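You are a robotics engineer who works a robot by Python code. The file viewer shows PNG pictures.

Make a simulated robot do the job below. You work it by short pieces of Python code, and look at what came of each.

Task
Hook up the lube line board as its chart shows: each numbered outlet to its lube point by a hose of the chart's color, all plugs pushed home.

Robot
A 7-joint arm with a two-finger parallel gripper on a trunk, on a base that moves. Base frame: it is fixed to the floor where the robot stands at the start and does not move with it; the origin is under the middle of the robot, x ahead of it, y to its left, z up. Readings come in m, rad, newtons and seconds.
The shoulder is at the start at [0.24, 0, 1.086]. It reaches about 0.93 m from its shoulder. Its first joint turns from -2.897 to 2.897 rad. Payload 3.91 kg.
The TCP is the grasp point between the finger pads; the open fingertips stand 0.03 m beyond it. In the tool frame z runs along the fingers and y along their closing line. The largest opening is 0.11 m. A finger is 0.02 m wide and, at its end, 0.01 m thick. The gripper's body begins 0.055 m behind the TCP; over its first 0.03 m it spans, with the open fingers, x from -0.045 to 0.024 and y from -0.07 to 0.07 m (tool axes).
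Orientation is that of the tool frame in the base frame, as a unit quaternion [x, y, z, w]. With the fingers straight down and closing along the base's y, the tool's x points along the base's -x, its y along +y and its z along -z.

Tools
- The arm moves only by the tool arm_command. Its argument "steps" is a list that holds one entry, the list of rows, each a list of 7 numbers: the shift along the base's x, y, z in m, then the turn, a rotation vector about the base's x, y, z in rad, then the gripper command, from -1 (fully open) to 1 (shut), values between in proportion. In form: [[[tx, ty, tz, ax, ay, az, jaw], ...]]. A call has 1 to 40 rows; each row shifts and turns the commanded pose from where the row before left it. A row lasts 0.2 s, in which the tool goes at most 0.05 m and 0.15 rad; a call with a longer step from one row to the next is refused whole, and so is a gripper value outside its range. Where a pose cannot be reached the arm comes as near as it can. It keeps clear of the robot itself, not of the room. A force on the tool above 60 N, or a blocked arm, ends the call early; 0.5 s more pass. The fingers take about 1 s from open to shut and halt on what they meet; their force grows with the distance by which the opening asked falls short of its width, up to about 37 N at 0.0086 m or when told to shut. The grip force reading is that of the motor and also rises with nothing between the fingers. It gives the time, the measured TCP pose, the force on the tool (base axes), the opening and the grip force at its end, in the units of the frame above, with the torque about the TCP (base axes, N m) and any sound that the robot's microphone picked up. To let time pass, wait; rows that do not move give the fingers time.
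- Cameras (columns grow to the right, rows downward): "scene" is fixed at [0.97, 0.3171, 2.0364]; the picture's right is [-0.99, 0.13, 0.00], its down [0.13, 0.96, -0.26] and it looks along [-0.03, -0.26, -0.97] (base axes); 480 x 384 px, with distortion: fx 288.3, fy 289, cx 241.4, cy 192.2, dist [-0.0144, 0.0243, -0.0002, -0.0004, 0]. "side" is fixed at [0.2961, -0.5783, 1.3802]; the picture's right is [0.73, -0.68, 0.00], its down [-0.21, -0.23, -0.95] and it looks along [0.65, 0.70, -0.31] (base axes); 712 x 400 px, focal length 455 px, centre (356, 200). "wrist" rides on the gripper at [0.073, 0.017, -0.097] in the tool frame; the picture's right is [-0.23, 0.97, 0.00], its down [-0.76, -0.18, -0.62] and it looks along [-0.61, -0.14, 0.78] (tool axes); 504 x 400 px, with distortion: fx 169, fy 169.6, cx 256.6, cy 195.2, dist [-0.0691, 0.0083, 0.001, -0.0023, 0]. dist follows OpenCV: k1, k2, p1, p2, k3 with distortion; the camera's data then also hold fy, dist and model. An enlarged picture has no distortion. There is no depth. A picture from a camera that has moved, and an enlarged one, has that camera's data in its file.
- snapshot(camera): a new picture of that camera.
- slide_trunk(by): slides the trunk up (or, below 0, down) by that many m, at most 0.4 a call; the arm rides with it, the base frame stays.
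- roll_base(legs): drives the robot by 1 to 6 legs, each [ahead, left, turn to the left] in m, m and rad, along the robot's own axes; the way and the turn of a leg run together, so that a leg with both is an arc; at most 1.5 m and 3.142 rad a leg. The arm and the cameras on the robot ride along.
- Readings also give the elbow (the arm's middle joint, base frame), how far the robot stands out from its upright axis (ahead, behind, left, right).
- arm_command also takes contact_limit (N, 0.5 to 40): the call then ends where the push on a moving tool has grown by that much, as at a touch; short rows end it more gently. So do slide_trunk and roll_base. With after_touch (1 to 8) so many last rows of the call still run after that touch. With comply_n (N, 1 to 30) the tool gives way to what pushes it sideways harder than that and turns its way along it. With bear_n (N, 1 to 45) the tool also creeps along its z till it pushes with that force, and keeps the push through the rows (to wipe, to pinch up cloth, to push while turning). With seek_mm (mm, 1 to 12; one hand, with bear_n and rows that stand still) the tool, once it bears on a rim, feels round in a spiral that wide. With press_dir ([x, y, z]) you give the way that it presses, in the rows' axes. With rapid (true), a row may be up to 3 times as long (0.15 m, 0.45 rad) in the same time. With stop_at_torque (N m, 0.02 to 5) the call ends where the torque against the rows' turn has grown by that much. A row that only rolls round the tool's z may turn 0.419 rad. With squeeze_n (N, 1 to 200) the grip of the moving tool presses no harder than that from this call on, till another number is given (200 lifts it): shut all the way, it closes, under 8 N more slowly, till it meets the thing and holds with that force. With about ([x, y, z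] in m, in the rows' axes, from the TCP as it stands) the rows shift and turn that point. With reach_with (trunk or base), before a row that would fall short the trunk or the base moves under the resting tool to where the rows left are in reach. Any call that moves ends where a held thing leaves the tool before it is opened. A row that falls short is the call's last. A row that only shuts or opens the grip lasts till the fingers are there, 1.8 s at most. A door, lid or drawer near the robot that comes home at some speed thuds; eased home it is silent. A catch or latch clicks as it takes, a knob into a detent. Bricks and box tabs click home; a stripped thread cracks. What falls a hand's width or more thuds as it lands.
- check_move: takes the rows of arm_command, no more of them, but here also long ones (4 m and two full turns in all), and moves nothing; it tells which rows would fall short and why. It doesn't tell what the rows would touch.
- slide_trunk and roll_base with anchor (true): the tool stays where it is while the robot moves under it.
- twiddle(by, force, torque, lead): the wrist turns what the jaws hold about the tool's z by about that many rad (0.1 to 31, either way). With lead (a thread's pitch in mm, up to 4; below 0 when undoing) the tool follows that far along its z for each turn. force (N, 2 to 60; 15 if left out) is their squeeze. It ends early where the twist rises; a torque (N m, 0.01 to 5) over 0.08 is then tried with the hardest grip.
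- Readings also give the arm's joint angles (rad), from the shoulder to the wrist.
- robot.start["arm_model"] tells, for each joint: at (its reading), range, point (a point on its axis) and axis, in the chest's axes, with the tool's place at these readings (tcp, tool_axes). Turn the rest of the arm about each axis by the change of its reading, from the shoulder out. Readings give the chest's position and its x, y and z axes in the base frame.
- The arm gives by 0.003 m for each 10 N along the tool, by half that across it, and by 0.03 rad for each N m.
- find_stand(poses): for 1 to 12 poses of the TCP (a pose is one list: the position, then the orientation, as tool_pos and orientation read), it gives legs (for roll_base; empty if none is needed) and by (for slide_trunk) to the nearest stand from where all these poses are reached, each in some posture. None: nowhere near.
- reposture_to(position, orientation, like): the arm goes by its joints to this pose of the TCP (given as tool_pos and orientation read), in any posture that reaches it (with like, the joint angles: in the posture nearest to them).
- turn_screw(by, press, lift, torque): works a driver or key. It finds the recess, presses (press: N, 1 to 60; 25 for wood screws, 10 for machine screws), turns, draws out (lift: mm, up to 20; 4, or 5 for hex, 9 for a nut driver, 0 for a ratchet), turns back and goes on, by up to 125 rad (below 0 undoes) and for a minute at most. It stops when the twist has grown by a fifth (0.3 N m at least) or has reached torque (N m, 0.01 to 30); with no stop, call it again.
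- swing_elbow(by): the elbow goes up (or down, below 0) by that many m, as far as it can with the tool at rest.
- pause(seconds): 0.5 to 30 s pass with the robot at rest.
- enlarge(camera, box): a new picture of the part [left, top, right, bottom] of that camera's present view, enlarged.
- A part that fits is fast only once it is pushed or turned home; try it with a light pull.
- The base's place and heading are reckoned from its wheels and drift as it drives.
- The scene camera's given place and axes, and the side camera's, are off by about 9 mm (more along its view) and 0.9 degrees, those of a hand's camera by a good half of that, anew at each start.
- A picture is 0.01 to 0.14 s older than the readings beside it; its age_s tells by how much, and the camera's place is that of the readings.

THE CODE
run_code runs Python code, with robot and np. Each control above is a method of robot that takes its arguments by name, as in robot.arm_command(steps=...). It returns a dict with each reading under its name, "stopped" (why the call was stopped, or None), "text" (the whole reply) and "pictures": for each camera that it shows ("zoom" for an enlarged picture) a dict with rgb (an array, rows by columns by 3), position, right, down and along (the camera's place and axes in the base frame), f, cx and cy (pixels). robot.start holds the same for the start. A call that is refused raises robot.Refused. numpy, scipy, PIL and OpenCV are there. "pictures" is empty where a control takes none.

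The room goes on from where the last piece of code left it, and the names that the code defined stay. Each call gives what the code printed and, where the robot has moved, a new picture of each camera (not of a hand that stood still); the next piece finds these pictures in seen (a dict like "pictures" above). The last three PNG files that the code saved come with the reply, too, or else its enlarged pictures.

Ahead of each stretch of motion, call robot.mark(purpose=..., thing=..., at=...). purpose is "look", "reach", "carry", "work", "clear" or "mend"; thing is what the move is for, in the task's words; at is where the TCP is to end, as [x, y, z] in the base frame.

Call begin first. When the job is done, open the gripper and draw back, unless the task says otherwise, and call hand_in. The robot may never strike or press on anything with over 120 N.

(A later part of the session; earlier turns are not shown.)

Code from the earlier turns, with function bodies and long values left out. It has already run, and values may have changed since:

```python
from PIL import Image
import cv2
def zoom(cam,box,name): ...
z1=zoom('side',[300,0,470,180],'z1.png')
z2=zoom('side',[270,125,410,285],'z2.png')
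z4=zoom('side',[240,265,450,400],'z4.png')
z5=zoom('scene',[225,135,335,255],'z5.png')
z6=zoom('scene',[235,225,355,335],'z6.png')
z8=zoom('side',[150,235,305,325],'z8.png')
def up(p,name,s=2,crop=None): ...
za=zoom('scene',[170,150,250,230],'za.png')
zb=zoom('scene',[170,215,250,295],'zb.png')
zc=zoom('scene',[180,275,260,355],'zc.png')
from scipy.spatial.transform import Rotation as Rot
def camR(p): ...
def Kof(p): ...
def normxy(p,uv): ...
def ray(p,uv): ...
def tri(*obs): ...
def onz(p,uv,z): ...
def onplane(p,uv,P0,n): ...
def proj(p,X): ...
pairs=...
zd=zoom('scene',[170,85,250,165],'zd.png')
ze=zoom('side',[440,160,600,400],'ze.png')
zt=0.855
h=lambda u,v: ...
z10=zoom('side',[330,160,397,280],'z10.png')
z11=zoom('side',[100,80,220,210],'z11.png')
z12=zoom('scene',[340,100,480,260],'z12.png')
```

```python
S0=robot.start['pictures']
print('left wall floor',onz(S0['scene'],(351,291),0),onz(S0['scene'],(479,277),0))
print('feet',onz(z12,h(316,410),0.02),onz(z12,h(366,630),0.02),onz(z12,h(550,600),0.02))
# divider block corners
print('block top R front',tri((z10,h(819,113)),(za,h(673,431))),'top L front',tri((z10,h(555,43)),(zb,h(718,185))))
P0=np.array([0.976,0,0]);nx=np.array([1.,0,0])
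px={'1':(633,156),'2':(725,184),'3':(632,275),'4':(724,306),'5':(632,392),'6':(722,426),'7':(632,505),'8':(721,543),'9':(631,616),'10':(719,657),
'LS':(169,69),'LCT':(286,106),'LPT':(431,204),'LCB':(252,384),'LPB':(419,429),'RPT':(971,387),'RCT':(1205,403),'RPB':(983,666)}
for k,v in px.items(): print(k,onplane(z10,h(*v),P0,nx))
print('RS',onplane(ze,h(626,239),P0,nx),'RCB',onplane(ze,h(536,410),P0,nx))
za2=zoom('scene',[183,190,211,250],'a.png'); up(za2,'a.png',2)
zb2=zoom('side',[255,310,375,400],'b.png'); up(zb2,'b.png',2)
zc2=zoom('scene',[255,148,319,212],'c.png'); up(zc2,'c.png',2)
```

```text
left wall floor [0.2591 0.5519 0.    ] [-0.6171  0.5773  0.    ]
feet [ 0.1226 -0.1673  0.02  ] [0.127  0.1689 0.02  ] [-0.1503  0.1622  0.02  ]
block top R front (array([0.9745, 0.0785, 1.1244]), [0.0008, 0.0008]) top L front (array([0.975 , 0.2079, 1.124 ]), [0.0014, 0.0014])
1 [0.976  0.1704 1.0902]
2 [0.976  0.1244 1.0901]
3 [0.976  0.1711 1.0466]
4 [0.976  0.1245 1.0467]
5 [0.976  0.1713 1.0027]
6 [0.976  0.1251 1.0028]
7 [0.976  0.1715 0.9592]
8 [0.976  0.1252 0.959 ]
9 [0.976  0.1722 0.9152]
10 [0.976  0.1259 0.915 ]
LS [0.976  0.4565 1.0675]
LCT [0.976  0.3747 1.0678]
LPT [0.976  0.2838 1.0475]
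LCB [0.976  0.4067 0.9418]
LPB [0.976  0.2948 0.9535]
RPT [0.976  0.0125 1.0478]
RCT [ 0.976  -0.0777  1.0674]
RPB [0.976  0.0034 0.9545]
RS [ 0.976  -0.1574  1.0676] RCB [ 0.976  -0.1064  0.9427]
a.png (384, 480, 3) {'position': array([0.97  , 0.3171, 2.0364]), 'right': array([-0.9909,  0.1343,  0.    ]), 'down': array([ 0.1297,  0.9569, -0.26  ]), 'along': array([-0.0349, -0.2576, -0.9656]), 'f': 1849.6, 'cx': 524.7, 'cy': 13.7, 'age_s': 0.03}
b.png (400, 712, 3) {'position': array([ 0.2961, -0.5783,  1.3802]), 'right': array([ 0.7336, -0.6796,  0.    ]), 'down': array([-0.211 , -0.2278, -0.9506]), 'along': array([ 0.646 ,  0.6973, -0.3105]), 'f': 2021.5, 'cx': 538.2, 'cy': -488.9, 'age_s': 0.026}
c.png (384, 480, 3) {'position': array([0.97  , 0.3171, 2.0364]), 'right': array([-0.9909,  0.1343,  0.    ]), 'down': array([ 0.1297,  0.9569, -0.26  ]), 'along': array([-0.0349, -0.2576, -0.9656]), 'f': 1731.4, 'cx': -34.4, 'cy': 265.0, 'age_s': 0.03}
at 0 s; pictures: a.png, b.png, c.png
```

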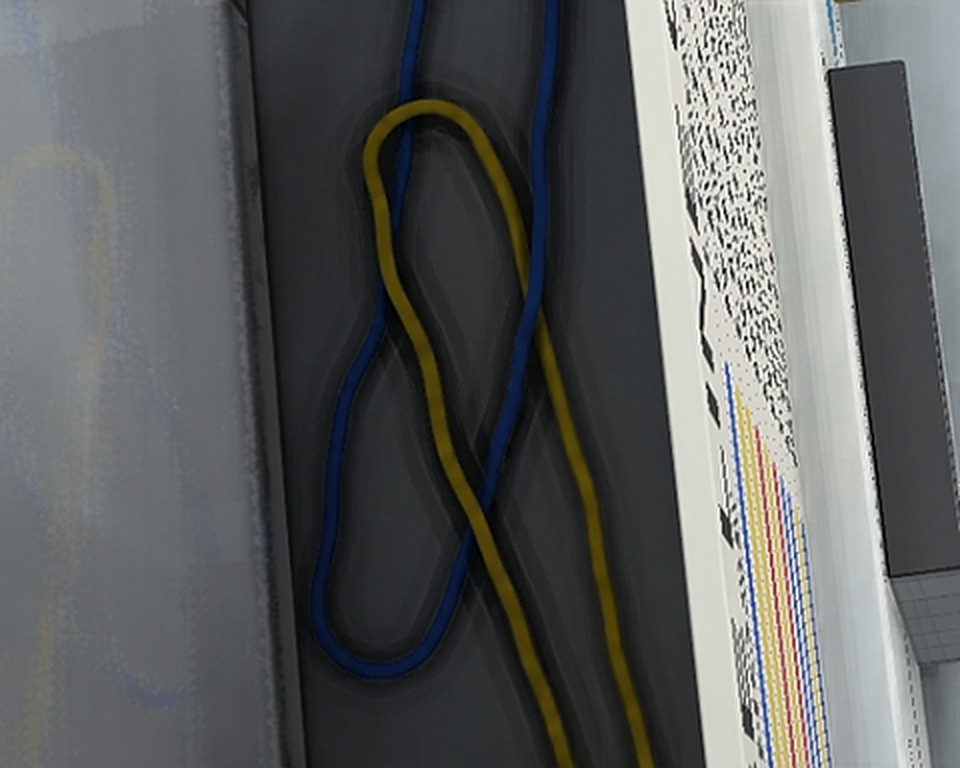

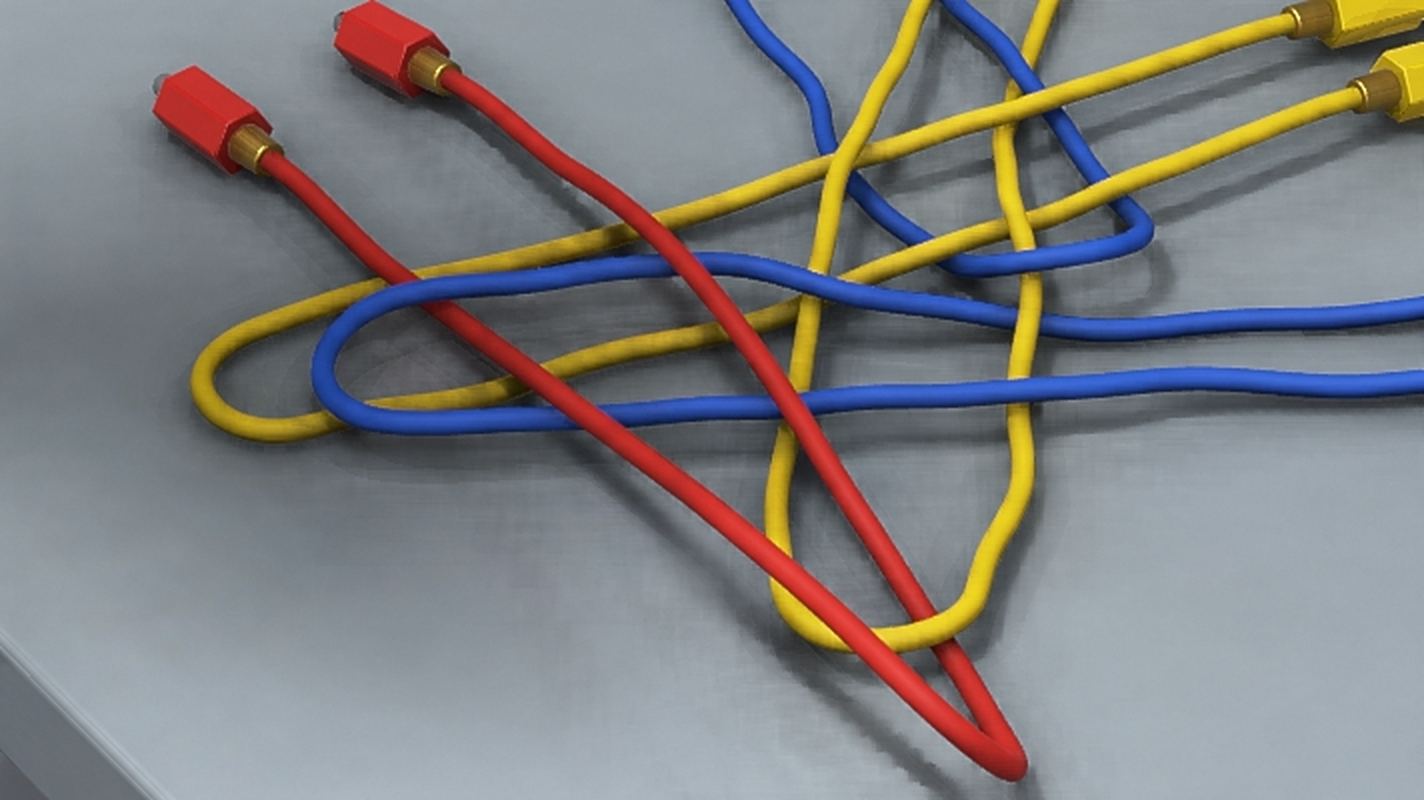

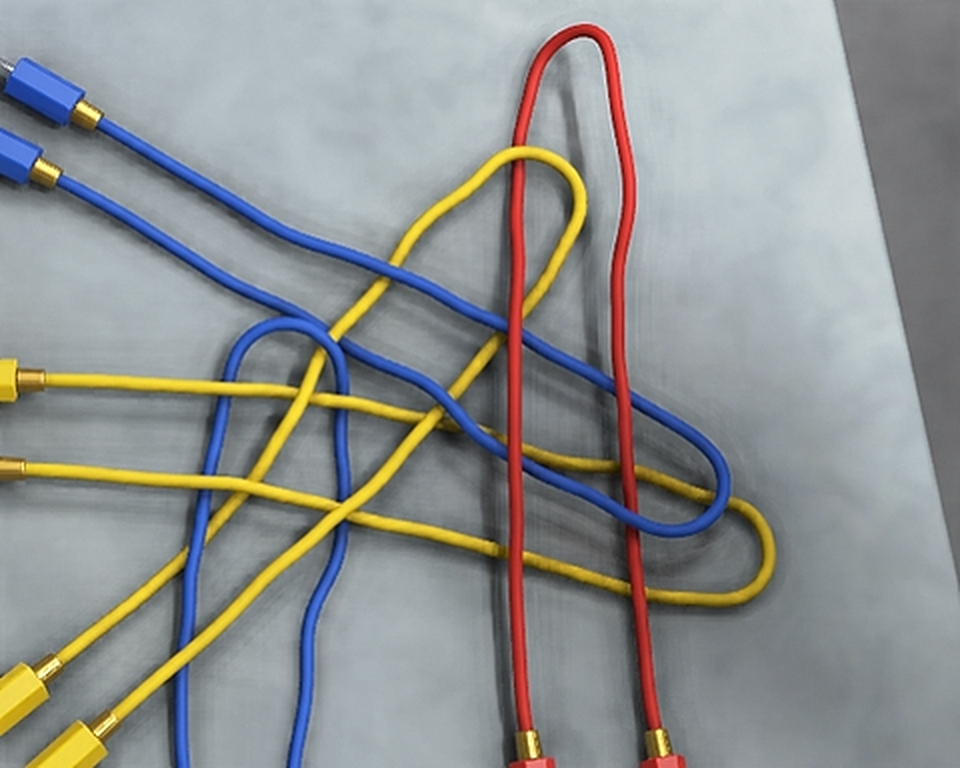

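```python
AM=robot.start['arm_model']
q0=np.array(AM['at']);QR=np.array(AM['range']);PT=np.array(AM['point']);AX=np.array(AM['axis']);AX/=np.linalg.norm(AX,axis=1)[:,None]
TCP0=np.array(AM['tcp']);TR0=np.array(AM['tool_axes']).T
def fk(q,full=False):
    R=np.eye(3);t=np.zeros(3);pts=[];axs=[]
    for i in range(7):
        pts.append(R@PT[i]+t);axs.append(R@AX[i])
        Ri=Rot.from_rotvec(AX[i]*(q[i]-q0[i])).as_matrix()
        t=R@(PT[i]-Ri@PT[i])+t;R=R@Ri
    p=R@TCP0+t;Rt=R@TR0
    return (p,Rt,np.array(pts),np.array(axs)) if full else (p,Rt)
def toolR(yaw,pitch=40,roll=0):
    R0=np.diag([-1.,1,-1])
    return (Rot.from_euler('z',yaw,degrees=True)*Rot.from_euler('x',roll,degrees=True)*Rot.from_euler('y',-pitch,degrees=True)).as_matrix()@R0
print(toolR(0))
def ik(p,R,q,it=60):
    q=q.copy()
    for _ in range(it):
        pp,RR,pts,axs=fk(q,True)
        e=np.r_[p-pp,0.3*Rot.from_matrix(R@RR.T).as_rotvec()]
        if np.linalg.norm(e)<2e-4: break
        J=np.vstack([np.cross(axs,pp-pts).T,0.3*axs.T])
        free=np.ones(7,bool)
        for _2 in range(3):
            Jf=J*free
            dq=Jf.T@np.linalg.solve(Jf@Jf.T+1e-4*np.eye(6),e)
            bad=((q>=QR[:,1]-1e-6)&(dq>0))|((q<=QR[:,0]+1e-6)&(dq<0))
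            if not bad.any():break
            free&=~bad
        dq*=min(1,0.3/max(1e-9,abs(dq).max()))
        q=np.clip(q+dq,QR[:,0],QR[:,1])
    return q,np.linalg.norm(e)
R_start=Rot.from_quat(robot.start['orientation']).as_matrix();p_start=np.array(robot.start['tool_pos'])
def seg(p0,R0,p1,R1,jaw=-1,ds=0.045,da=0.14):
    rv=Rot.from_matrix(R1@R0.T).as_rotvec();d=p1-p0
    n=max(1,int(np.ceil(max(np.linalg.norm(d)/ds,np.linalg.norm(rv)/da))))
    return [list(d/n)+list(rv/n)+[jaw] for _ in range(n)]
def tcp_for(T,R): return np.array(T)-0.03*R[:,2]
tests={'blue3':((0.839,0.2265,0.864),82),'RCB':((0.966,-0.106,0.943),0),'LS':((0.966,0.456,1.067),0),'RS':((0.966,-0.157,1.067),0),'o9':((0.966,0.172,0.915),0),'yL':((0.617,0.284,0.864),-105),'red':((0.689,0.132,0.864),92),'rL':((0.805,0.483,0.864),80),'bL':((0.889,0.348,0.864),-30),'bA':((0.865,-0.153,0.864),-38)}
for off in [(0,0),(0.1,0.08)]:
  print('--- base offset',off)
  for k,(T,yaw) in tests.items():
    R=toolR(yaw);p=tcp_for(T,R)-np.r_[off,0]
    r=robot.check_move(steps=[seg(p_start,R_start,p,R)])
    print(k,r['text'][:400])
```

```text
[[-0.766   0.      0.6428]
 [ 0.      1.      0.    ]
 [-0.6428  0.     -0.766 ]]
--- base offset (0, 0)
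blue3 every row is in reach
RCB every row is in reach
LS would fall short: row 8, 9, 10, 11, 12, 13 (row 8: joint 7 at its end (1 is at the shoulder); short by 0.006 m and 0.0 rad; no clear posture reaches the last pose from here; it does with the base 0.071 m ahead and 0.071 to the left; it does with the tool turned by [0.279, -0.367, 0.244] rad about the base axes; with reach_with the robot looks for a place from which the rows are in reach)
RS every row is in reach
o9 every row is in reach
yL would fall short: row 5, 6, 7, 8, 9, 10, 11, 12, 13, 14 (row 5: joint 6, 7 at its end (1 is at the shoulder); short by 0.007 m and 0.035 rad; another posture of the arm reaches the last pose; with reach_with the robot looks for a place from which the rows are in reach)
red every row is in reach
rL every row is in reach
bL would fall short: row 7, 8, 9, 10, 11, 12, 13 (row 7: joint 7 at its end (1 is at the shoulder); short by 0.011 m and 0.017 rad; another posture of the arm reaches the last pose; with reach_with the robot looks for a place from which the rows are in reach)
bA every row is in reach
--- base offset (0.1, 0.08)
blue3 every row is in reach
RCB every row is in reach
LS would fall short: row 9, 10 (row 9: joint 7 at its end (1 is at the shoulder); short by 0.031 m and 0.052 rad; another posture of the arm reaches the last pose; with reach_with the robot looks for a place from which the rows are in reach)
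RS every row is in reach
o9 every row is in reach
yL would fall short: row 6, 7, 8, 9, 10, 11, 12, 13, 14 (row 6: joint 6, 7 at its end (1 is at the shoulder); short by 0.013 m and 0.07 rad; another posture of the arm reaches the last pose; with reach_with the robot looks for a place from which the rows are in reach)
red every row is in reach
rL every row is in reach
bL would fall short: row 7, 8, 9, 10 (row 7: joint 7 at its end (1 is at the shoulder); short by 0.033 m and 0.07 rad; another posture of the arm reaches the last pose; with reach_with the robot looks for a place from which the rows are in reach)
bA every row is in reach
at 0 s; pictures: scene, wrist, side
```

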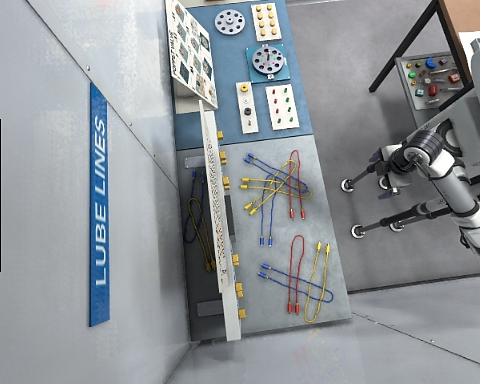

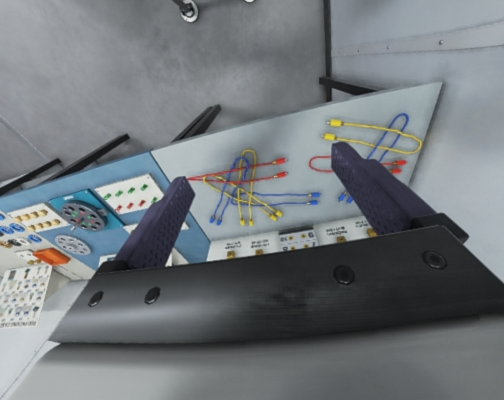

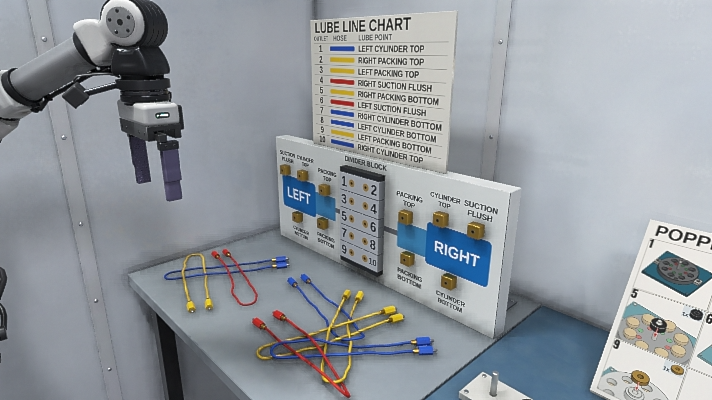

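```python
def toolU(yaw,pitch=45,roll=0):
    return toolR(yaw,pitch,roll)@np.diag([-1.,-1,1])
print(toolU(0))
CH=np.array(robot.start['chest position'])
rng=np.random.default_rng(0)
def sols(p,R,chest,n=30):
    out=[]
    for i in range(n):
        q,e=ik(p-chest,R,rng.uniform(QR[:,0],QR[:,1]),80)
        if e<1e-3:
            pts=fk(q,True)[2]+chest
            out.append((min((q-QR[:,0]).min(),(QR[:,1]-q).min()),q,pts[3]))
    out.sort(key=lambda a:-a[0]);return out
import time
t=time.time()
for k,(T,yaw) in tests.items():
    R=toolU(yaw);p=tcp_for(T,R)
    s=sols(p,R,CH+np.array([0.08,0.08,0]),12)
    print(k,len(s))
    for m,q,e in s[:3]: print('   ',round(m,2),q.round(2),e.round(2))
print(time.time()-t)
```

```text
[[ 0.7071  0.      0.7071]
 [ 0.     -1.      0.    ]
 [ 0.7071  0.     -0.7071]]
blue3 6
    0.72 [ 0.91  1.07 -1.3   1.82 -1.55  1.29 -0.65] [ 0.55 -0.15  0.92]
    0.68 [ 0.89  1.03 -1.27  1.82 -1.58  1.33 -0.65] [ 0.54 -0.14  0.91]
    0.33 [-2.37 -0.82  2.13  1.82 -1.75  1.55 -0.67] [ 0.54 -0.09  0.86]
RCB 7
    0.55 [-0.5   1.47  1.43  1.76 -0.76 -1.46  1.91] [0.65 0.22 1.06]
    0.49 [-0.5   1.49  1.44  1.76  2.37  1.45 -1.24] [0.65 0.22 1.06]
    0.1 [-2.07 -1.05  2.14  1.76  0.8  -1.41 -2.83] [ 0.5  -0.19  0.92]
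LS 6
    0.65 [-1.22  1.51  1.07  1.24  1.77  1.24  0.04] [0.47 0.41 1.08]
    0.31 [-0.11  1.52 -1.07  1.24 -2.56  1.7   1.06] [0.68 0.15 1.08]
    0.14 [-0.05  2.02 -1.81  1.24  1.31 -1.28 -1.78] [0.65 0.13 1.24]
RS 6
    0.55 [ 1.09  1.35 -0.92  1.59 -2.07  1.45  0.27] [ 0.51 -0.22  1.03]
    0.27 [ 1.26  1.7  -1.33  1.59  1.42 -1.08 -2.74] [ 0.46 -0.25  1.14]
    0.09 [ 0.03  1.16  0.6   1.59 -0.2  -1.91  2.49] [0.66 0.05 0.97]
o9 8
    0.41 [ 0.6   1.01 -1.1   1.86  0.45 -1.6  -2.36] [ 0.6  -0.07  0.91]
    0.38 [ 0.71  1.28 -1.36  1.86 -2.48  1.45  1.03] [ 0.61 -0.12  0.99]
    0.3 [-1.08  1.87  1.81  1.86  2.08  0.75 -1.12] [0.51 0.37 1.18]
yL 5
    0.21 [-1.73  1.31  1.51  1.8  -2.12 -1.8  -1.5 ] [0.3  0.43 1.  ]
    0.18 [-1.73  1.28  1.48  1.81  1.04  1.83  1.62] [0.3  0.43 0.99]
    0.0 [ 1.43 -1.15 -1.77  1.8  -2.02 -1.94 -1.59] [0.31 0.41 0.95]
red 6
    0.38 [ 1.34  1.77 -1.84  2.18 -0.77  0.79 -1.23] [ 0.44 -0.26  1.15]
    0.38 [ 1.37  0.91 -1.37  2.18  1.71 -1.57  2.32] [ 0.41 -0.2   0.87]
    0.23 [ 1.29  0.71 -1.21  2.18 -1.53  1.78 -0.8 ] [ 0.42 -0.15  0.82]
rL 8
    0.82 [ 0.38  1.24 -1.43  1.74 -1.8   0.98 -0.1 ] [ 0.65 -0.02  0.97]
    0.61 [ 0.18  0.82 -0.94  1.74 -2.12  1.39 -0.29] [0.6  0.06 0.86]
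    0.28 [-0.43  0.59 -0.07  1.74 -2.51  1.73 -0.59] [0.53 0.18 0.81]
bL 8
    0.61 [-1.33  0.93  0.98  1.59  1.85  1.39  0.58] [0.42 0.36 0.89]
    0.34 [ 0.07  1.7  -1.84  1.59  1.   -1.67 -1.07] [0.68 0.09 1.12]
    0.26 [-1.37  1.91  2.08  1.59  0.42  0.48  1.07] [0.42 0.41 1.19]
bA 7
    0.52 [ 1.33  1.48 -1.67  2.04  0.67 -1.4  -1.67] [ 0.44 -0.26  1.05]
    0.4 [-0.65  0.87  1.25  2.04  2.46  1.38 -0.39] [0.57 0.22 0.86]
    0.27 [-0.62  1.9   1.95  2.04 -0.86 -0.61  1.88] [0.62 0.25 1.19]
1.6987991333007812
at 0 s; pictures: none, as the robot has not moved
```

```python
def quat(R): return Rot.from_matrix(R).as_quat()
def seg_y(p0,y0,pi0,p1,y1,pi1,n,jaw=-1):
    rows=[];Rp=toolU(y0,pi0);pp=p0
    for i in range(1,n+1):
        s=i/n;R=toolU(y0+(y1-y0)*s,pi0+(pi1-pi0)*s);p=p0+(p1-p0)*s
        rows.append(list(p-pp)+list(Rot.from_matrix(R@Rp.T).as_rotvec())+[jaw]);Rp=R;pp=p
    return rows
off=np.array([0.10,0.08,0])
def P(T,yaw,dz=0): return tcp_for(T,toolU(yaw))-off+[0,0,dz]
rows=seg_y(p_start,-180,0,P((0.839,0.2265,0.864),82),82,45,8)
r=robot.check_move(steps=[rows]);print({k:v for k,v in r.items() if k!='pictures'})
rows2=rows+seg_y(P((0.839,0.2265,0.864),82),82,45,P((0.966,-0.106,0.943),0),0,45,4)
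print(robot.check_move(steps=[rows2])['text'])
# swivel sweep
def sweep(p,R,chest,q):
    res=[]
    q,e=ik(p-chest,R,q,200)
    if e>1e-3: return res
    for sgn in (1,-1):
        qq=q.copy();nprev=None
        for i in range(60):
            pp,RR,pts,axs=fk(qq,True);J=np.vstack([np.cross(axs,pp-pts).T,axs.T])
            n=np.linalg.svd(J)[2][-1]
            n=n*sgn*np.sign(n[2]) if nprev is None else n*np.sign(n@nprev)
            nprev=n
            qn=qq+0.15*n
            if (qn<QR[:,0]).any() or (qn>QR[:,1]).any():break
            qq,e=ik(p-chest,R,qn)
            res.append((sgn*(i+1),qq,fk(qq,True)[2][3]+chest))
    return sorted(res,key=lambda a:a[0])
for k,(T,yaw) in tests.items():
    R=toolU(yaw);p=tcp_for(T,R)
    res=sweep(p,R,CH+off,np.array([-1,1.9,1.8,1.8,0.5,0.8,0.]))
    print(k,len(res))
    for i,q,e in res[::max(1,len(res)//5)]: print('   ',q.round(2),e.round(2))
```

```text
{'stopped': None, 'text': 'every row is in reach', 'every row is in reach': ''}
every row is in reach
blue3 7
    [-0.89  1.64  1.77  1.89  2.09  1.96 -2.37] [0.59 0.34 1.1 ]
    [-0.87  1.72  1.83  1.89  2.02  1.88 -2.41] [0.6  0.33 1.13]
    [-0.85  1.8   1.89  1.89  1.95  1.81 -2.45] [0.6  0.32 1.16]
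    [-0.82  1.87  1.96  1.89  1.89  1.73 -2.48] [0.6  0.31 1.18]
    [-0.79  1.95  2.03  1.89  1.82  1.65 -2.5 ] [0.6 0.3 1.2]
    [-0.74  2.02  2.1   1.89  1.77  1.57 -2.52] [0.61 0.28 1.23]
    [-0.64  2.15  2.27  1.89  1.66  1.42 -2.54] [0.61 0.25 1.26]
RCB 15
    [-0.31  0.98  0.94  1.83  2.83  1.76 -0.81] [0.65 0.15 0.9 ]
    [-0.44  1.18  1.18  1.83  2.63  1.67 -1.02] [0.66 0.19 0.96]
    [-0.51  1.41  1.39  1.83  2.43  1.53 -1.22] [0.67 0.22 1.04]
    [-0.53  1.67  1.59  1.83  2.25  1.35 -1.4 ] [0.67 0.23 1.12]
    [-0.5   1.92  1.79  1.83  2.1   1.14 -1.56] [0.66 0.21 1.2 ]
LS 24
    [-0.59  1.16 -0.15  1.32  2.79  1.82  0.5 ] [0.62 0.28 0.97]
    [-0.83  1.17  0.23  1.32  2.47  1.72  0.3 ] [0.58 0.33 0.98]
    [-1.06  1.26  0.61  1.32  2.16  1.54  0.14] [0.53 0.38 1.  ]
    [-1.24  1.44  0.98  1.32  1.85  1.32  0.04] [0.49 0.41 1.06]
    [-1.35  1.68  1.32  1.32  1.52  1.06  0.  ] [0.45 0.42 1.13]
    [-1.37  1.93  1.63  1.32  1.16  0.82  0.07] [0.44 0.4  1.21]
RS 14
    [-0.06  1.2   0.72  1.67  2.82  1.94 -0.76] [0.69 0.08 0.98]
    [-0.16  1.3   0.87  1.67  2.65  1.89 -0.9 ] [0.69 0.11 1.01]
    [-0.24  1.41  1.02  1.67  2.49  1.81 -1.02] [0.7  0.14 1.05]
    [-0.31  1.54  1.16  1.67  2.33  1.71 -1.13] [0.69 0.16 1.09]
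    [-0.36  1.69  1.3   1.67  2.18  1.59 -1.23] [0.69 0.17 1.14]
    [-0.39  1.84  1.44  1.67  2.04  1.46 -1.31] [0.67 0.18 1.19]
    [-0.4   2.    1.58  1.67  1.91  1.31 -1.38] [0.66 0.17 1.24]
o9 22
    [-0.49  0.63  0.36  1.93  2.85  1.71 -0.05] [0.56 0.18 0.81]
    [-0.8   0.75  0.76  1.93  2.67  1.63 -0.27] [0.54 0.25 0.84]
    [-1.03  0.98  1.11  1.93  2.47  1.47 -0.51] [0.53 0.33 0.9 ]
    [-1.14  1.31  1.4   1.93  2.29  1.23 -0.77] [0.52 0.38 1.  ]
    [-1.16  1.67  1.65  1.93  2.15  0.94 -1.01] [0.52 0.39 1.12]
    [-1.08  2.01  1.92  1.93  2.09  0.64 -1.27] [0.53 0.36 1.23]
yL 13
    [-1.77  1.15  1.39  1.86  1.11  1.95  1.56] [0.31 0.41 0.95]
    [-1.79  1.32  1.53  1.86  1.01  1.8   1.65] [0.3  0.43 1.  ]
    [-1.77  1.58  1.72  1.86  0.83  1.59  1.8 ] [0.3  0.44 1.08]
    [-1.74  1.74  1.85  1.86  0.7   1.47  1.92] [0.32 0.44 1.14]
    [-1.68  1.9   1.99  1.86  0.56  1.38  2.05] [0.33 0.43 1.19]
    [-1.6   2.03  2.13  1.86  0.42  1.31  2.19] [0.36 0.41 1.23]
    [-1.51  2.14  2.28  1.86  0.27  1.26  2.33] [0.39 0.39 1.26]
red 0
rL 14
    [-1.38  1.1   1.33  1.81  2.83  1.88 -1.42] [0.44 0.39 0.93]
    [-1.41  1.25  1.46  1.81  2.67  1.83 -1.57] [0.43 0.41 0.98]
    [-1.42  1.4   1.58  1.81  2.51  1.74 -1.71] [0.43 0.42 1.03]
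    [-1.4   1.57  1.71  1.81  2.37  1.64 -1.83] [0.43 0.43 1.08]
    [-1.37  1.73  1.84  1.81  2.24  1.52 -1.94] [0.45 0.42 1.13]
    [-1.31  1.88  1.99  1.81  2.12  1.38 -2.04] [0.46 0.41 1.18]
    [-1.23  2.03  2.14  1.81  2.01  1.24 -2.12] [0.48 0.38 1.23]
bL 39
    [-0.37  0.69 -0.47  1.66  2.63  2.    1.02] [0.57 0.19 0.83]
    [-0.91  0.65  0.26  1.66  2.24  1.79  0.76] [0.5  0.27 0.82]
    [-1.37  0.89  0.97  1.66  1.86  1.43  0.57] [0.43 0.36 0.87]
    [-1.55  1.38  1.54  1.66  1.38  0.92  0.54] [0.38 0.43 1.02]
    [-1.46  1.85  2.    1.66  0.61  0.5   0.95] [0.41 0.42 1.17]
    [-1.3   2.08  2.31  1.66 -0.15  0.44  1.53] [0.45 0.39 1.24]
bA 19
    [-0.48  0.59  0.96  2.11 -0.51 -1.57  2.97] [0.55 0.15 0.8 ]
    [-0.65  0.79  1.22  2.11 -0.63 -1.45  2.78] [0.57 0.21 0.84]
    [-0.73  1.05  1.42  2.11 -0.74 -1.28  2.57] [0.6  0.26 0.91]
    [-0.75  1.33  1.59  2.11 -0.82 -1.08  2.35] [0.62 0.29 1.  ]
    [-0.72  1.61  1.75  2.11 -0.86 -0.87  2.12] [0.63 0.29 1.09]
    [-0.65  1.87  1.91  2.11 -0.83 -0.67  1.87] [0.64 0.26 1.18]
    [-0.55  2.07  2.08  2.11 -0.71 -0.52  1.58] [0.63 0.22 1.24]
at 0 s; pictures: scene, wrist, side
```

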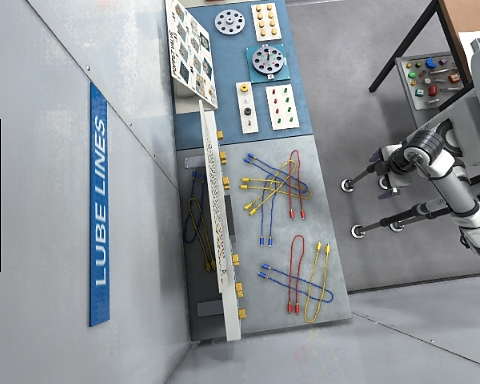

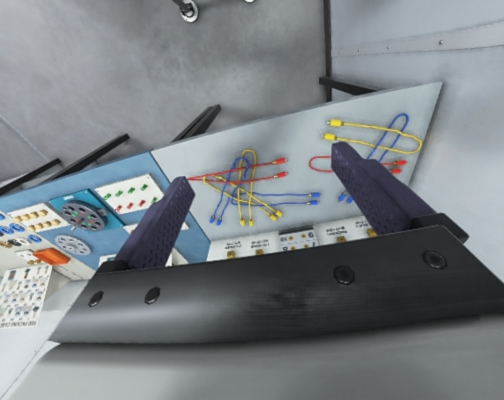

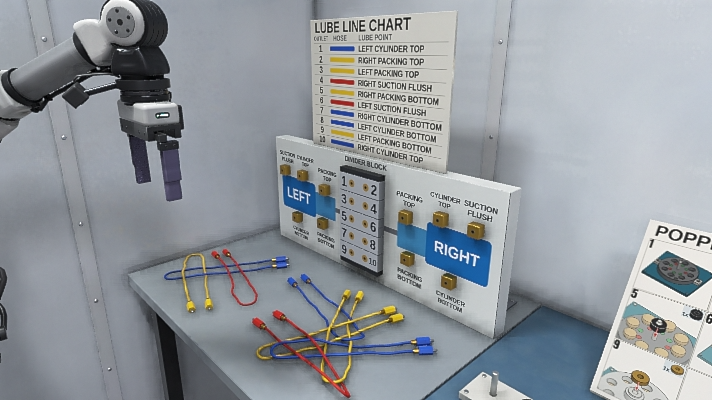

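```python
W0a=zoom('wrist',[140,150,224,217],'a.png'); up(W0a,'a.png')
W0b=zoom('wrist',[310,120,394,187],'b.png'); up(W0b,'b.png')
W0c=zoom('wrist',[250,190,334,257],'c.png'); up(W0c,'c.png')
for s in (-1,1):
    pts=np.array([[x,s*y,0.03] for y in (0.055,0.065) for x in (0.01,-0.01)])@R_start.T+p_start
    print(s,2*proj(W0a if s<0 else W0b,pts).round(1).ravel(), 'side',2*proj(z11,pts).round(1).ravel(),'scene',2*proj(z12,pts).round(1).ravel())
```

```text
a.png (396, 504, 3) {'position': array([0.4494, 0.1176, 1.307 ]), 'right': array([0.2285, 0.9735, 0.0001]), 'down': array([ 0.7608, -0.1786,  0.624 ]), 'along': array([ 0.6075, -0.1426, -0.7814]), 'f': 967.2, 'cx': 690.3, 'cy': 267.8, 'age_s': 0.03}
b.png (396, 504, 3) {'position': array([0.4494, 0.1176, 1.307 ]), 'right': array([0.2285, 0.9735, 0.0001]), 'down': array([ 0.7608, -0.1786,  0.624 ]), 'along': array([ 0.6075, -0.1426, -0.7814]), 'f': 911.6, 'cx': -291.2, 'cy': 436.7, 'age_s': 0.03}
c.png (396, 504, 3) {'position': array([0.4494, 0.1176, 1.307 ]), 'right': array([0.2285, 0.9735, 0.0001]), 'down': array([ 0.7608, -0.1786,  0.624 ]), 'along': array([ 0.6075, -0.1426, -0.7814]), 'f': 976.8, 'cx': 41.0, 'cy': 30.6, 'age_s': 0.03}
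-1 [652.2 281.  762.8 484.2 533.2 306.6 651.6 506.2] side [749.2 753.  835.6 734.4 766.4 763.2 853.6 744.4] scene [438.6 296.6 409.  300.4 434.8 282.6 405.4 286.4]
1 [126.6 334.  124.8 571.6 270.2 303.2 256.  545.8] side [581.6 653.2 662.  638.4 568.2 645.  648.  630.6] scene [482.  456.6 451.4 460.6 486.  471.6 455.4 475.8]
at 0 s; pictures: a.png, b.png, c.png
```

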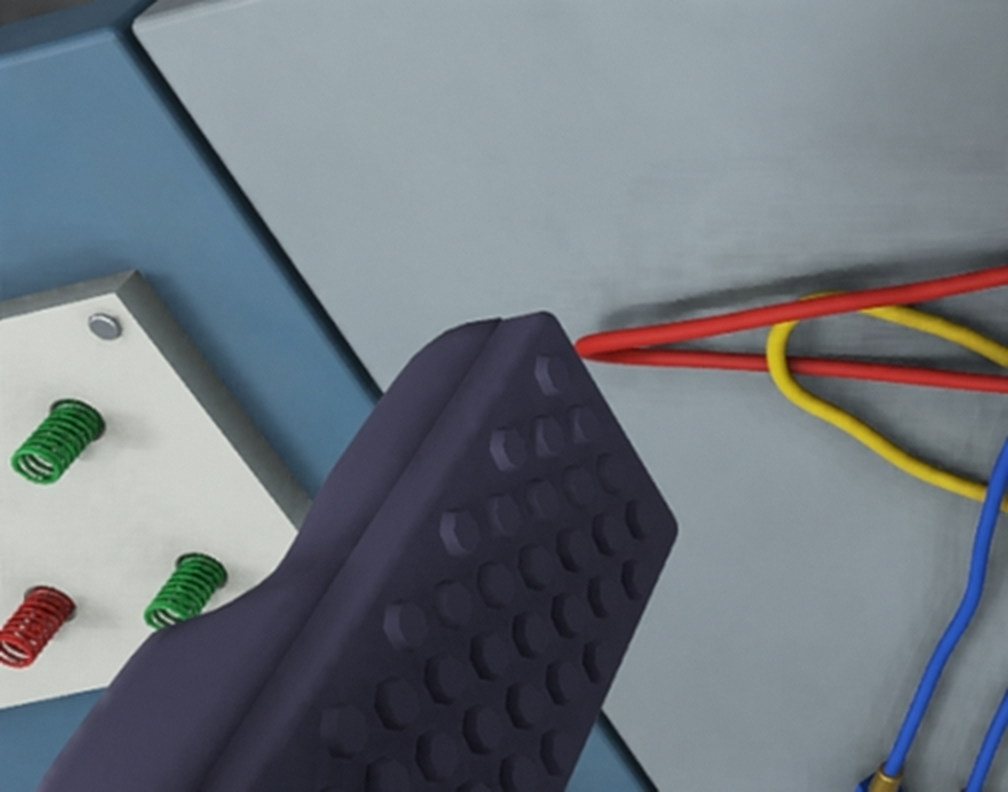

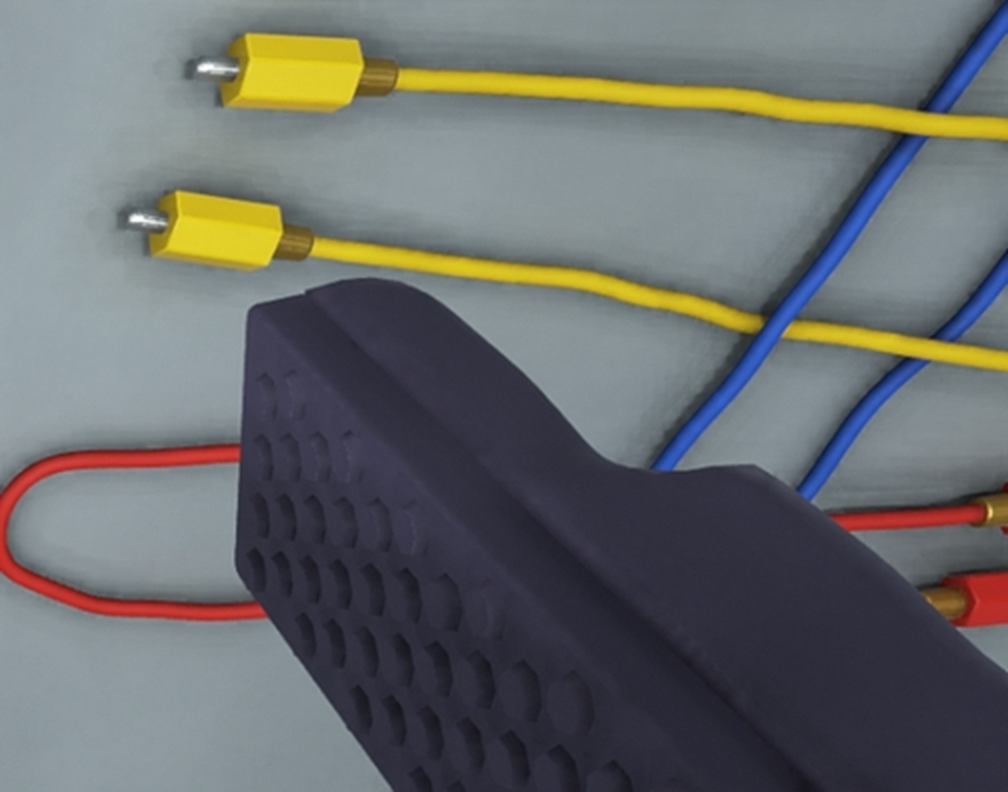

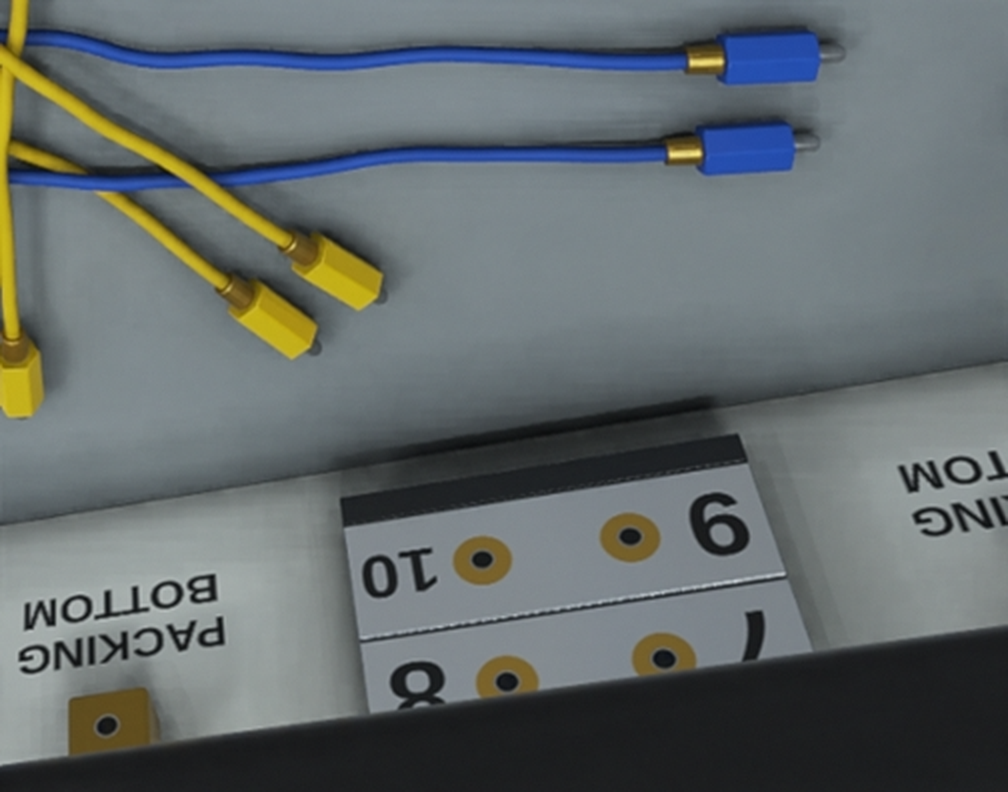

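```python
ST={}
def upd(r):
    ST['r']=r;ST['p']=np.array(r['tool_pos']);ST['R']=Rot.from_quat(r['orientation']).as_matrix();ST['q']=np.array(r['joint angles']);ST['w']=r['width']
    return r
def tipT(): return ST['p']+0.03*ST['R'][:,2]
def ypr(R):
    M=R@np.diag([-1.,-1,1])@np.diag([-1.,1,-1])
    y,ro,pi=Rot.from_matrix(M).as_euler('ZXY',degrees=True);return np.array([y,-pi,ro])
def show(r):
    print('t',r['time'],'stop',r['stopped'],'| T',tipT(),'ypr',ypr(ST['R']).round(1),'F',r['contact_force'],'M',r['moment'],'w',r['width'],'gf',r['grip_force'])
    print('   q',r['joint angles'],'elbow',r['elbow'],'chest',r['chest position'],[ (k,v) for k,v in r.items() if 'sound' in k or 'heard' in k])
def jaw_of(w): return float(np.clip(1-2*w/0.11,-1,1))
from scipy.interpolate import PchipInterpolator
def plan(wps,jaw,jaw0=None,ds=0.04,da=0.135,start=None,ease=True):
    """wps: list of (T, yaw, pitch[, roll]) for the fingertip centre; smooth path from the present pose"""
    a0=ypr(ST['R']) if start is None else np.array(start,float)
    if start is None: a0[0]+=360*round((wps[0][1]-a0[0])/360)
    K=[np.r_[tipT(),a0]]+[np.r_[w[0],w[1],w[2],w[3] if len(w)>3 else 0] for w in wps]
    K=np.array(K)
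    d=np.maximum(np.linalg.norm(np.diff(K[:,:3],axis=0),axis=1)/ds,np.radians(np.linalg.norm(np.diff(K[:,3:],axis=0),axis=1))/da)+1e-6
    s=np.r_[0,np.cumsum(d)];f=PchipInterpolator(s,K)
    n=max(1,int(np.ceil(s[-1])))
    while True:
        u=np.linspace(0,1,n+1)
        if ease and n>=3:
            wgt=np.ones(n);wgt[0]=0.6;wgt[-1]=0.5;u=np.r_[0,np.cumsum(wgt)]/wgt.sum()
        rows=[];pp=ST['p'];Rp=ST['R'];ok=True
        for i in range(1,n+1):
            k=f(u[i]*s[-1]);R=toolU(k[3],k[4],k[5]);p=k[:3]-0.03*R[:,2]
            rv=Rot.from_matrix(R@Rp.T).as_rotvec()
            if np.linalg.norm(p-pp)>min(0.049,ds*1.2) or np.linalg.norm(rv)>0.148: ok=False;break
            rows.append([float(x) for x in np.r_[p-pp,rv,jaw]]);pp=p;Rp=R
        if ok: return rows
        n+=1
def go(wps,jaw,check=True,extra=0,kw={},**k):
    rows=plan(wps,jaw,**k)+[[0,0,0,0,0,0,jaw]]*extra
    assert len(rows)<=40,len(rows)
    if check:
        c=robot.check_move(steps=[rows])
        if 'every row is in reach' not in c['text']:
            print('NOT RUN:',c['text']);return None
    r=upd(robot.arm_command(steps=[rows],**kw));show(r);return r
upd(robot.start)
print(ypr(ST['R']),ypr(toolU(30,45,10)))
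Tb3=np.array([0.839,0.2265,0.864])
pre=Tb3+np.array([-0.002,-0.015,0.06])
robot.mark(purpose='reach',thing='plug of a blue hose',at=list(tcp_for(pre,toolU(82))))
r=upd(robot.roll_base(legs=[[0.10,0.075,0.0]]));show(r);print(r['text'])
rows=plan([(np.array([0.74,0.20,1.10]),-40,15),(pre,82,45)],jaw_of(0.024),start=(-180,0,0))
print(len(rows),robot.check_move(steps=[rows])['text'])
```

```text
[180.  -0.   0.] [30. 45. 10.]
t 1.6 stop None | T [0.6248 0.1798 1.1798] ypr [-179.8   -0.     0. ] F [0.4, 0.1, 0.0] M [-0.02, 0.04, 0.0] w 0.1101 gf 0.0
   q [-1.484, 1.948, 0.81, 2.012, 0.836, 2.005, 2.29] elbow [0.3951, 0.4007, 1.2412] chest [0.2428, 0.0765, 1.0854] []
time: 1.6
tool_pos: [0.6248, 0.1798, 1.2098]
orientation: [-0.002, 1.0, 0.0, 0.0]
contact_force: [0.4, 0.1, 0.0]
moment: [-0.02, 0.04, 0.0]
width: 0.1101
grip_force: 0.0
joint angles: [-1.484, 1.948, 0.81, 2.012, 0.836, 2.005, 2.29]
elbow: [0.3951, 0.4007, 1.2412]
trunk travel left (down, up): [-0.601, 0.081]
robot x, y, heading: [0.1026, 0.0786, 0.004]
stands out: [0.574, 0.34, 0.397, 0.34]
chest position: [0.2428, 0.0765, 1.0854]
chest axes: [[1.0, 0.0034, -0.0004], [-0.0034, 1.0, -0.0003], [0.0004, 0.0003, 1.0]]
35 every row is in reach
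at 2 s; pictures: scene, wrist, side
```

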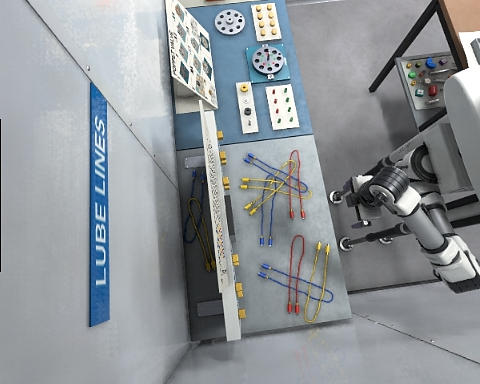

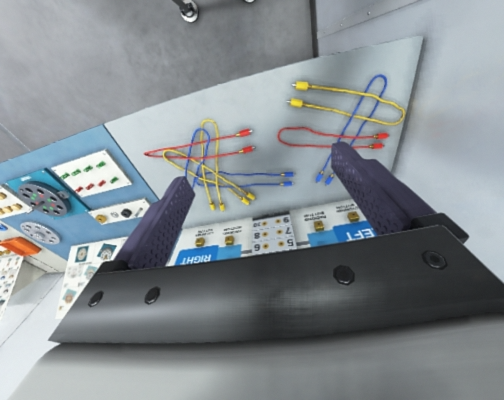

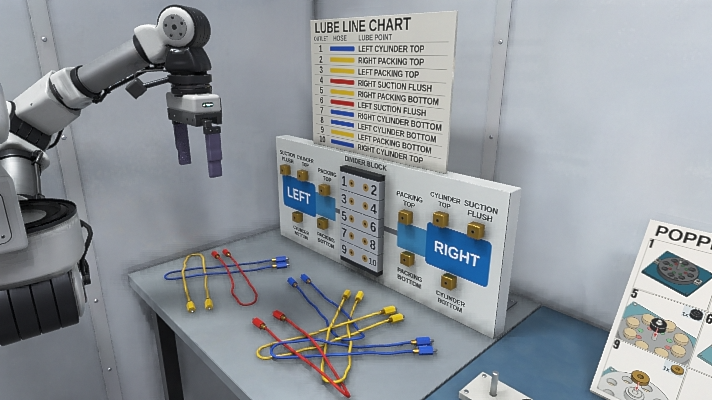

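```python
SOCK={k:onplane(z10,h(*v),P0,nx) for k,v in px.items()}
SOCK['RS']=onplane(ze,h(626,239),P0,nx);SOCK['RCB']=onplane(ze,h(536,410),P0,nx)
CAL={c:np.zeros(6) for c in ('scene','side','wrist')}
def fix(p,cal=None):
    c=(cal or CAL)[p['cam']];R=camR(p);q=dict(p)
    u,_,vt=np.linalg.svd(R);R=u@vt
    q['position']=np.array(p['position'])+R@c[:3];R2=R@Rot.from_rotvec(c[3:6]).as_matrix()
    q['right'],q['down'],q['along']=R2[:,0],R2[:,1],R2[:,2];return q
SIZE={'scene':(480,384),'side':(712,400),'wrist':(504,400)}
def snap(cam):
    p=list(robot.snapshot(camera=cam)['pictures'].values())[0];p['cam']=cam;return p
def zbox(cam,box):
    p=robot.enlarge(camera=cam,box=[float(b) for b in box])['pictures']['zoom'];p['cam']=cam;return p
def zat(cam,X,mag=6,base=None):
    base=base or snap(cam);u,v=proj(fix(base),X)[0];W,H=SIZE[cam];a,b=W/mag/2,H/mag/2
    u=np.clip(u,a,W-a);v=np.clip(v,b,H-b)
    return zbox(cam,[u-a,v-b,u+a,v+b])
def findhole(p,X,rad=25):
    pf=fix(p);uv=proj(pf,X)[0];H,W=p['rgb'].shape[:2]
    if not(8<uv[0]<W-8 and 8<uv[1]<H-8):return None
    circ=proj(pf,np.array([X+0.0035*np.array([0,np.cos(a),np.sin(a)]) for a in np.linspace(0,6.28,24)]))
    area=cv2.contourArea(circ.astype(np.float32))
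    g=p['rgb'].astype(np.float32)[...,0]*0.6+p['rgb'].astype(np.float32)[...,1]*0.4
    best=None
    for thr in (50,62,75):
        n,lab,st,cen=cv2.connectedComponentsWithStats((g<thr).astype(np.uint8))
        for i in range(1,n):
            d=np.linalg.norm(cen[i]-uv);a=st[i,4]
            if d<rad and 0.45*area<a<1.6*area and a>0.5*st[i,2]*st[i,3]:
                m=cv2.dilate((lab==i).astype(np.uint8),np.ones((3,3)))>0
                wgt=np.clip(thr+25-g,0,40)*m;yy,xx=np.nonzero(m)
                c=np.array([(xx*wgt[yy,xx]).sum(),(yy*wgt[yy,xx]).sum()])/wgt.sum()
                if best is None or d<best[0]-1: best=(d,c,a/area)
        if best:break
    return best
def tile(items,name,n=6,r=45,s=2):
    ims=[]
    for lab,p,uv,uv2 in items:
        im=cv2.getRectSubPix(np.ascontiguousarray(p['rgb']),(2*r+1,2*r+1),(float(uv[0]),float(uv[1])))
        im=cv2.resize(im,None,fx=s,fy=s,interpolation=cv2.INTER_CUBIC);c=im.shape[0]//2
        cv2.drawMarker(im,(c,c),(255,0,0),0,7,1)
        if uv2 is not None: cv2.circle(im,tuple(int(x) for x in c+s*(np.array(uv2)-uv)),2,(0,255,0),-1)
        cv2.putText(im,str(lab),(2,14),0,0.5,(255,0,255),1);ims.append(im)
    while len(ims)%n: ims.append(np.zeros_like(ims[0]))
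    Image.fromarray(np.vstack([np.hstack(ims[i:i+n]) for i in range(0,len(ims),n)])).save(name)
def survey(cam,keys=None,rad=25,name='h.png'):
    base=snap(cam);out=[];W,H=SIZE[cam]
    for k in keys or SOCK:
        X=SOCK[k];c=(X-base['position'])@camR(base)
        if c[2]<0.03 or np.hypot(c[0],c[1])/c[2]>1.7:continue
        u,v=proj(fix(base),X)[0]
        if not(10<u<W-10 and 10<v<H-10):continue
        p=zat(cam,X,6,base);b=findhole(p,X,rad)
        if b: out.append((k,p,b[1],proj(fix(p),X)[0]))
    if out: tile(out,name)
    print(cam,[(k,(uv-u2).round(1).tolist()) for k,p,uv,u2 in out])
    return out
o_side=survey('side',name='a.png')
o_w1=survey('wrist',rad=30,name='b.png')
F1s=zat('side',tipT());up(F1s,'c.png')
F1c=zat('scene',tipT(),5)
POSE1=(ST['p'].copy(),ST['R'].copy())
```

```text
side [('1', [-1.0, -0.4]), ('2', [-0.5, -0.5]), ('3', [-0.3, 0.2]), ('4', [-1.0, 0.4]), ('5', [-0.6, -0.1]), ('6', [-0.4, 0.1]), ('7', [-0.8, 0.5]), ('8', [-0.8, -0.2]), ('9', [-0.1, 0.4]), ('10', [-0.2, -0.5]), ('LS', [-0.1, 0.2]), ('LCT', [-0.7, 0.6]), ('LPT', [-0.8, -0.1]), ('LCB', [-0.0, 0.7]), ('LPB', [-0.6, -0.5]), ('RPT', [-0.2, 0.8]), ('RCT', [-0.4, 0.3]), ('RPB', [0.3, 1.0]), ('RS', [-0.1, 1.0]), ('RCB', [0.5, 0.9])]
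wrist [('5', [0.7, 8.0]), ('6', [-0.4, 9.4]), ('7', [-0.6, 5.7]), ('8', [-1.2, 7.0]), ('9', [-2.6, 4.3]), ('10', [-2.9, 6.0]), ('LCB', [-0.5, -1.0]), ('LPB', [0.7, 3.0]), ('RPB', [-4.3, 9.7]), ('RCB', [-6.7, 11.7])]
at 2 s; pictures: a.png, b.png, c.png
```

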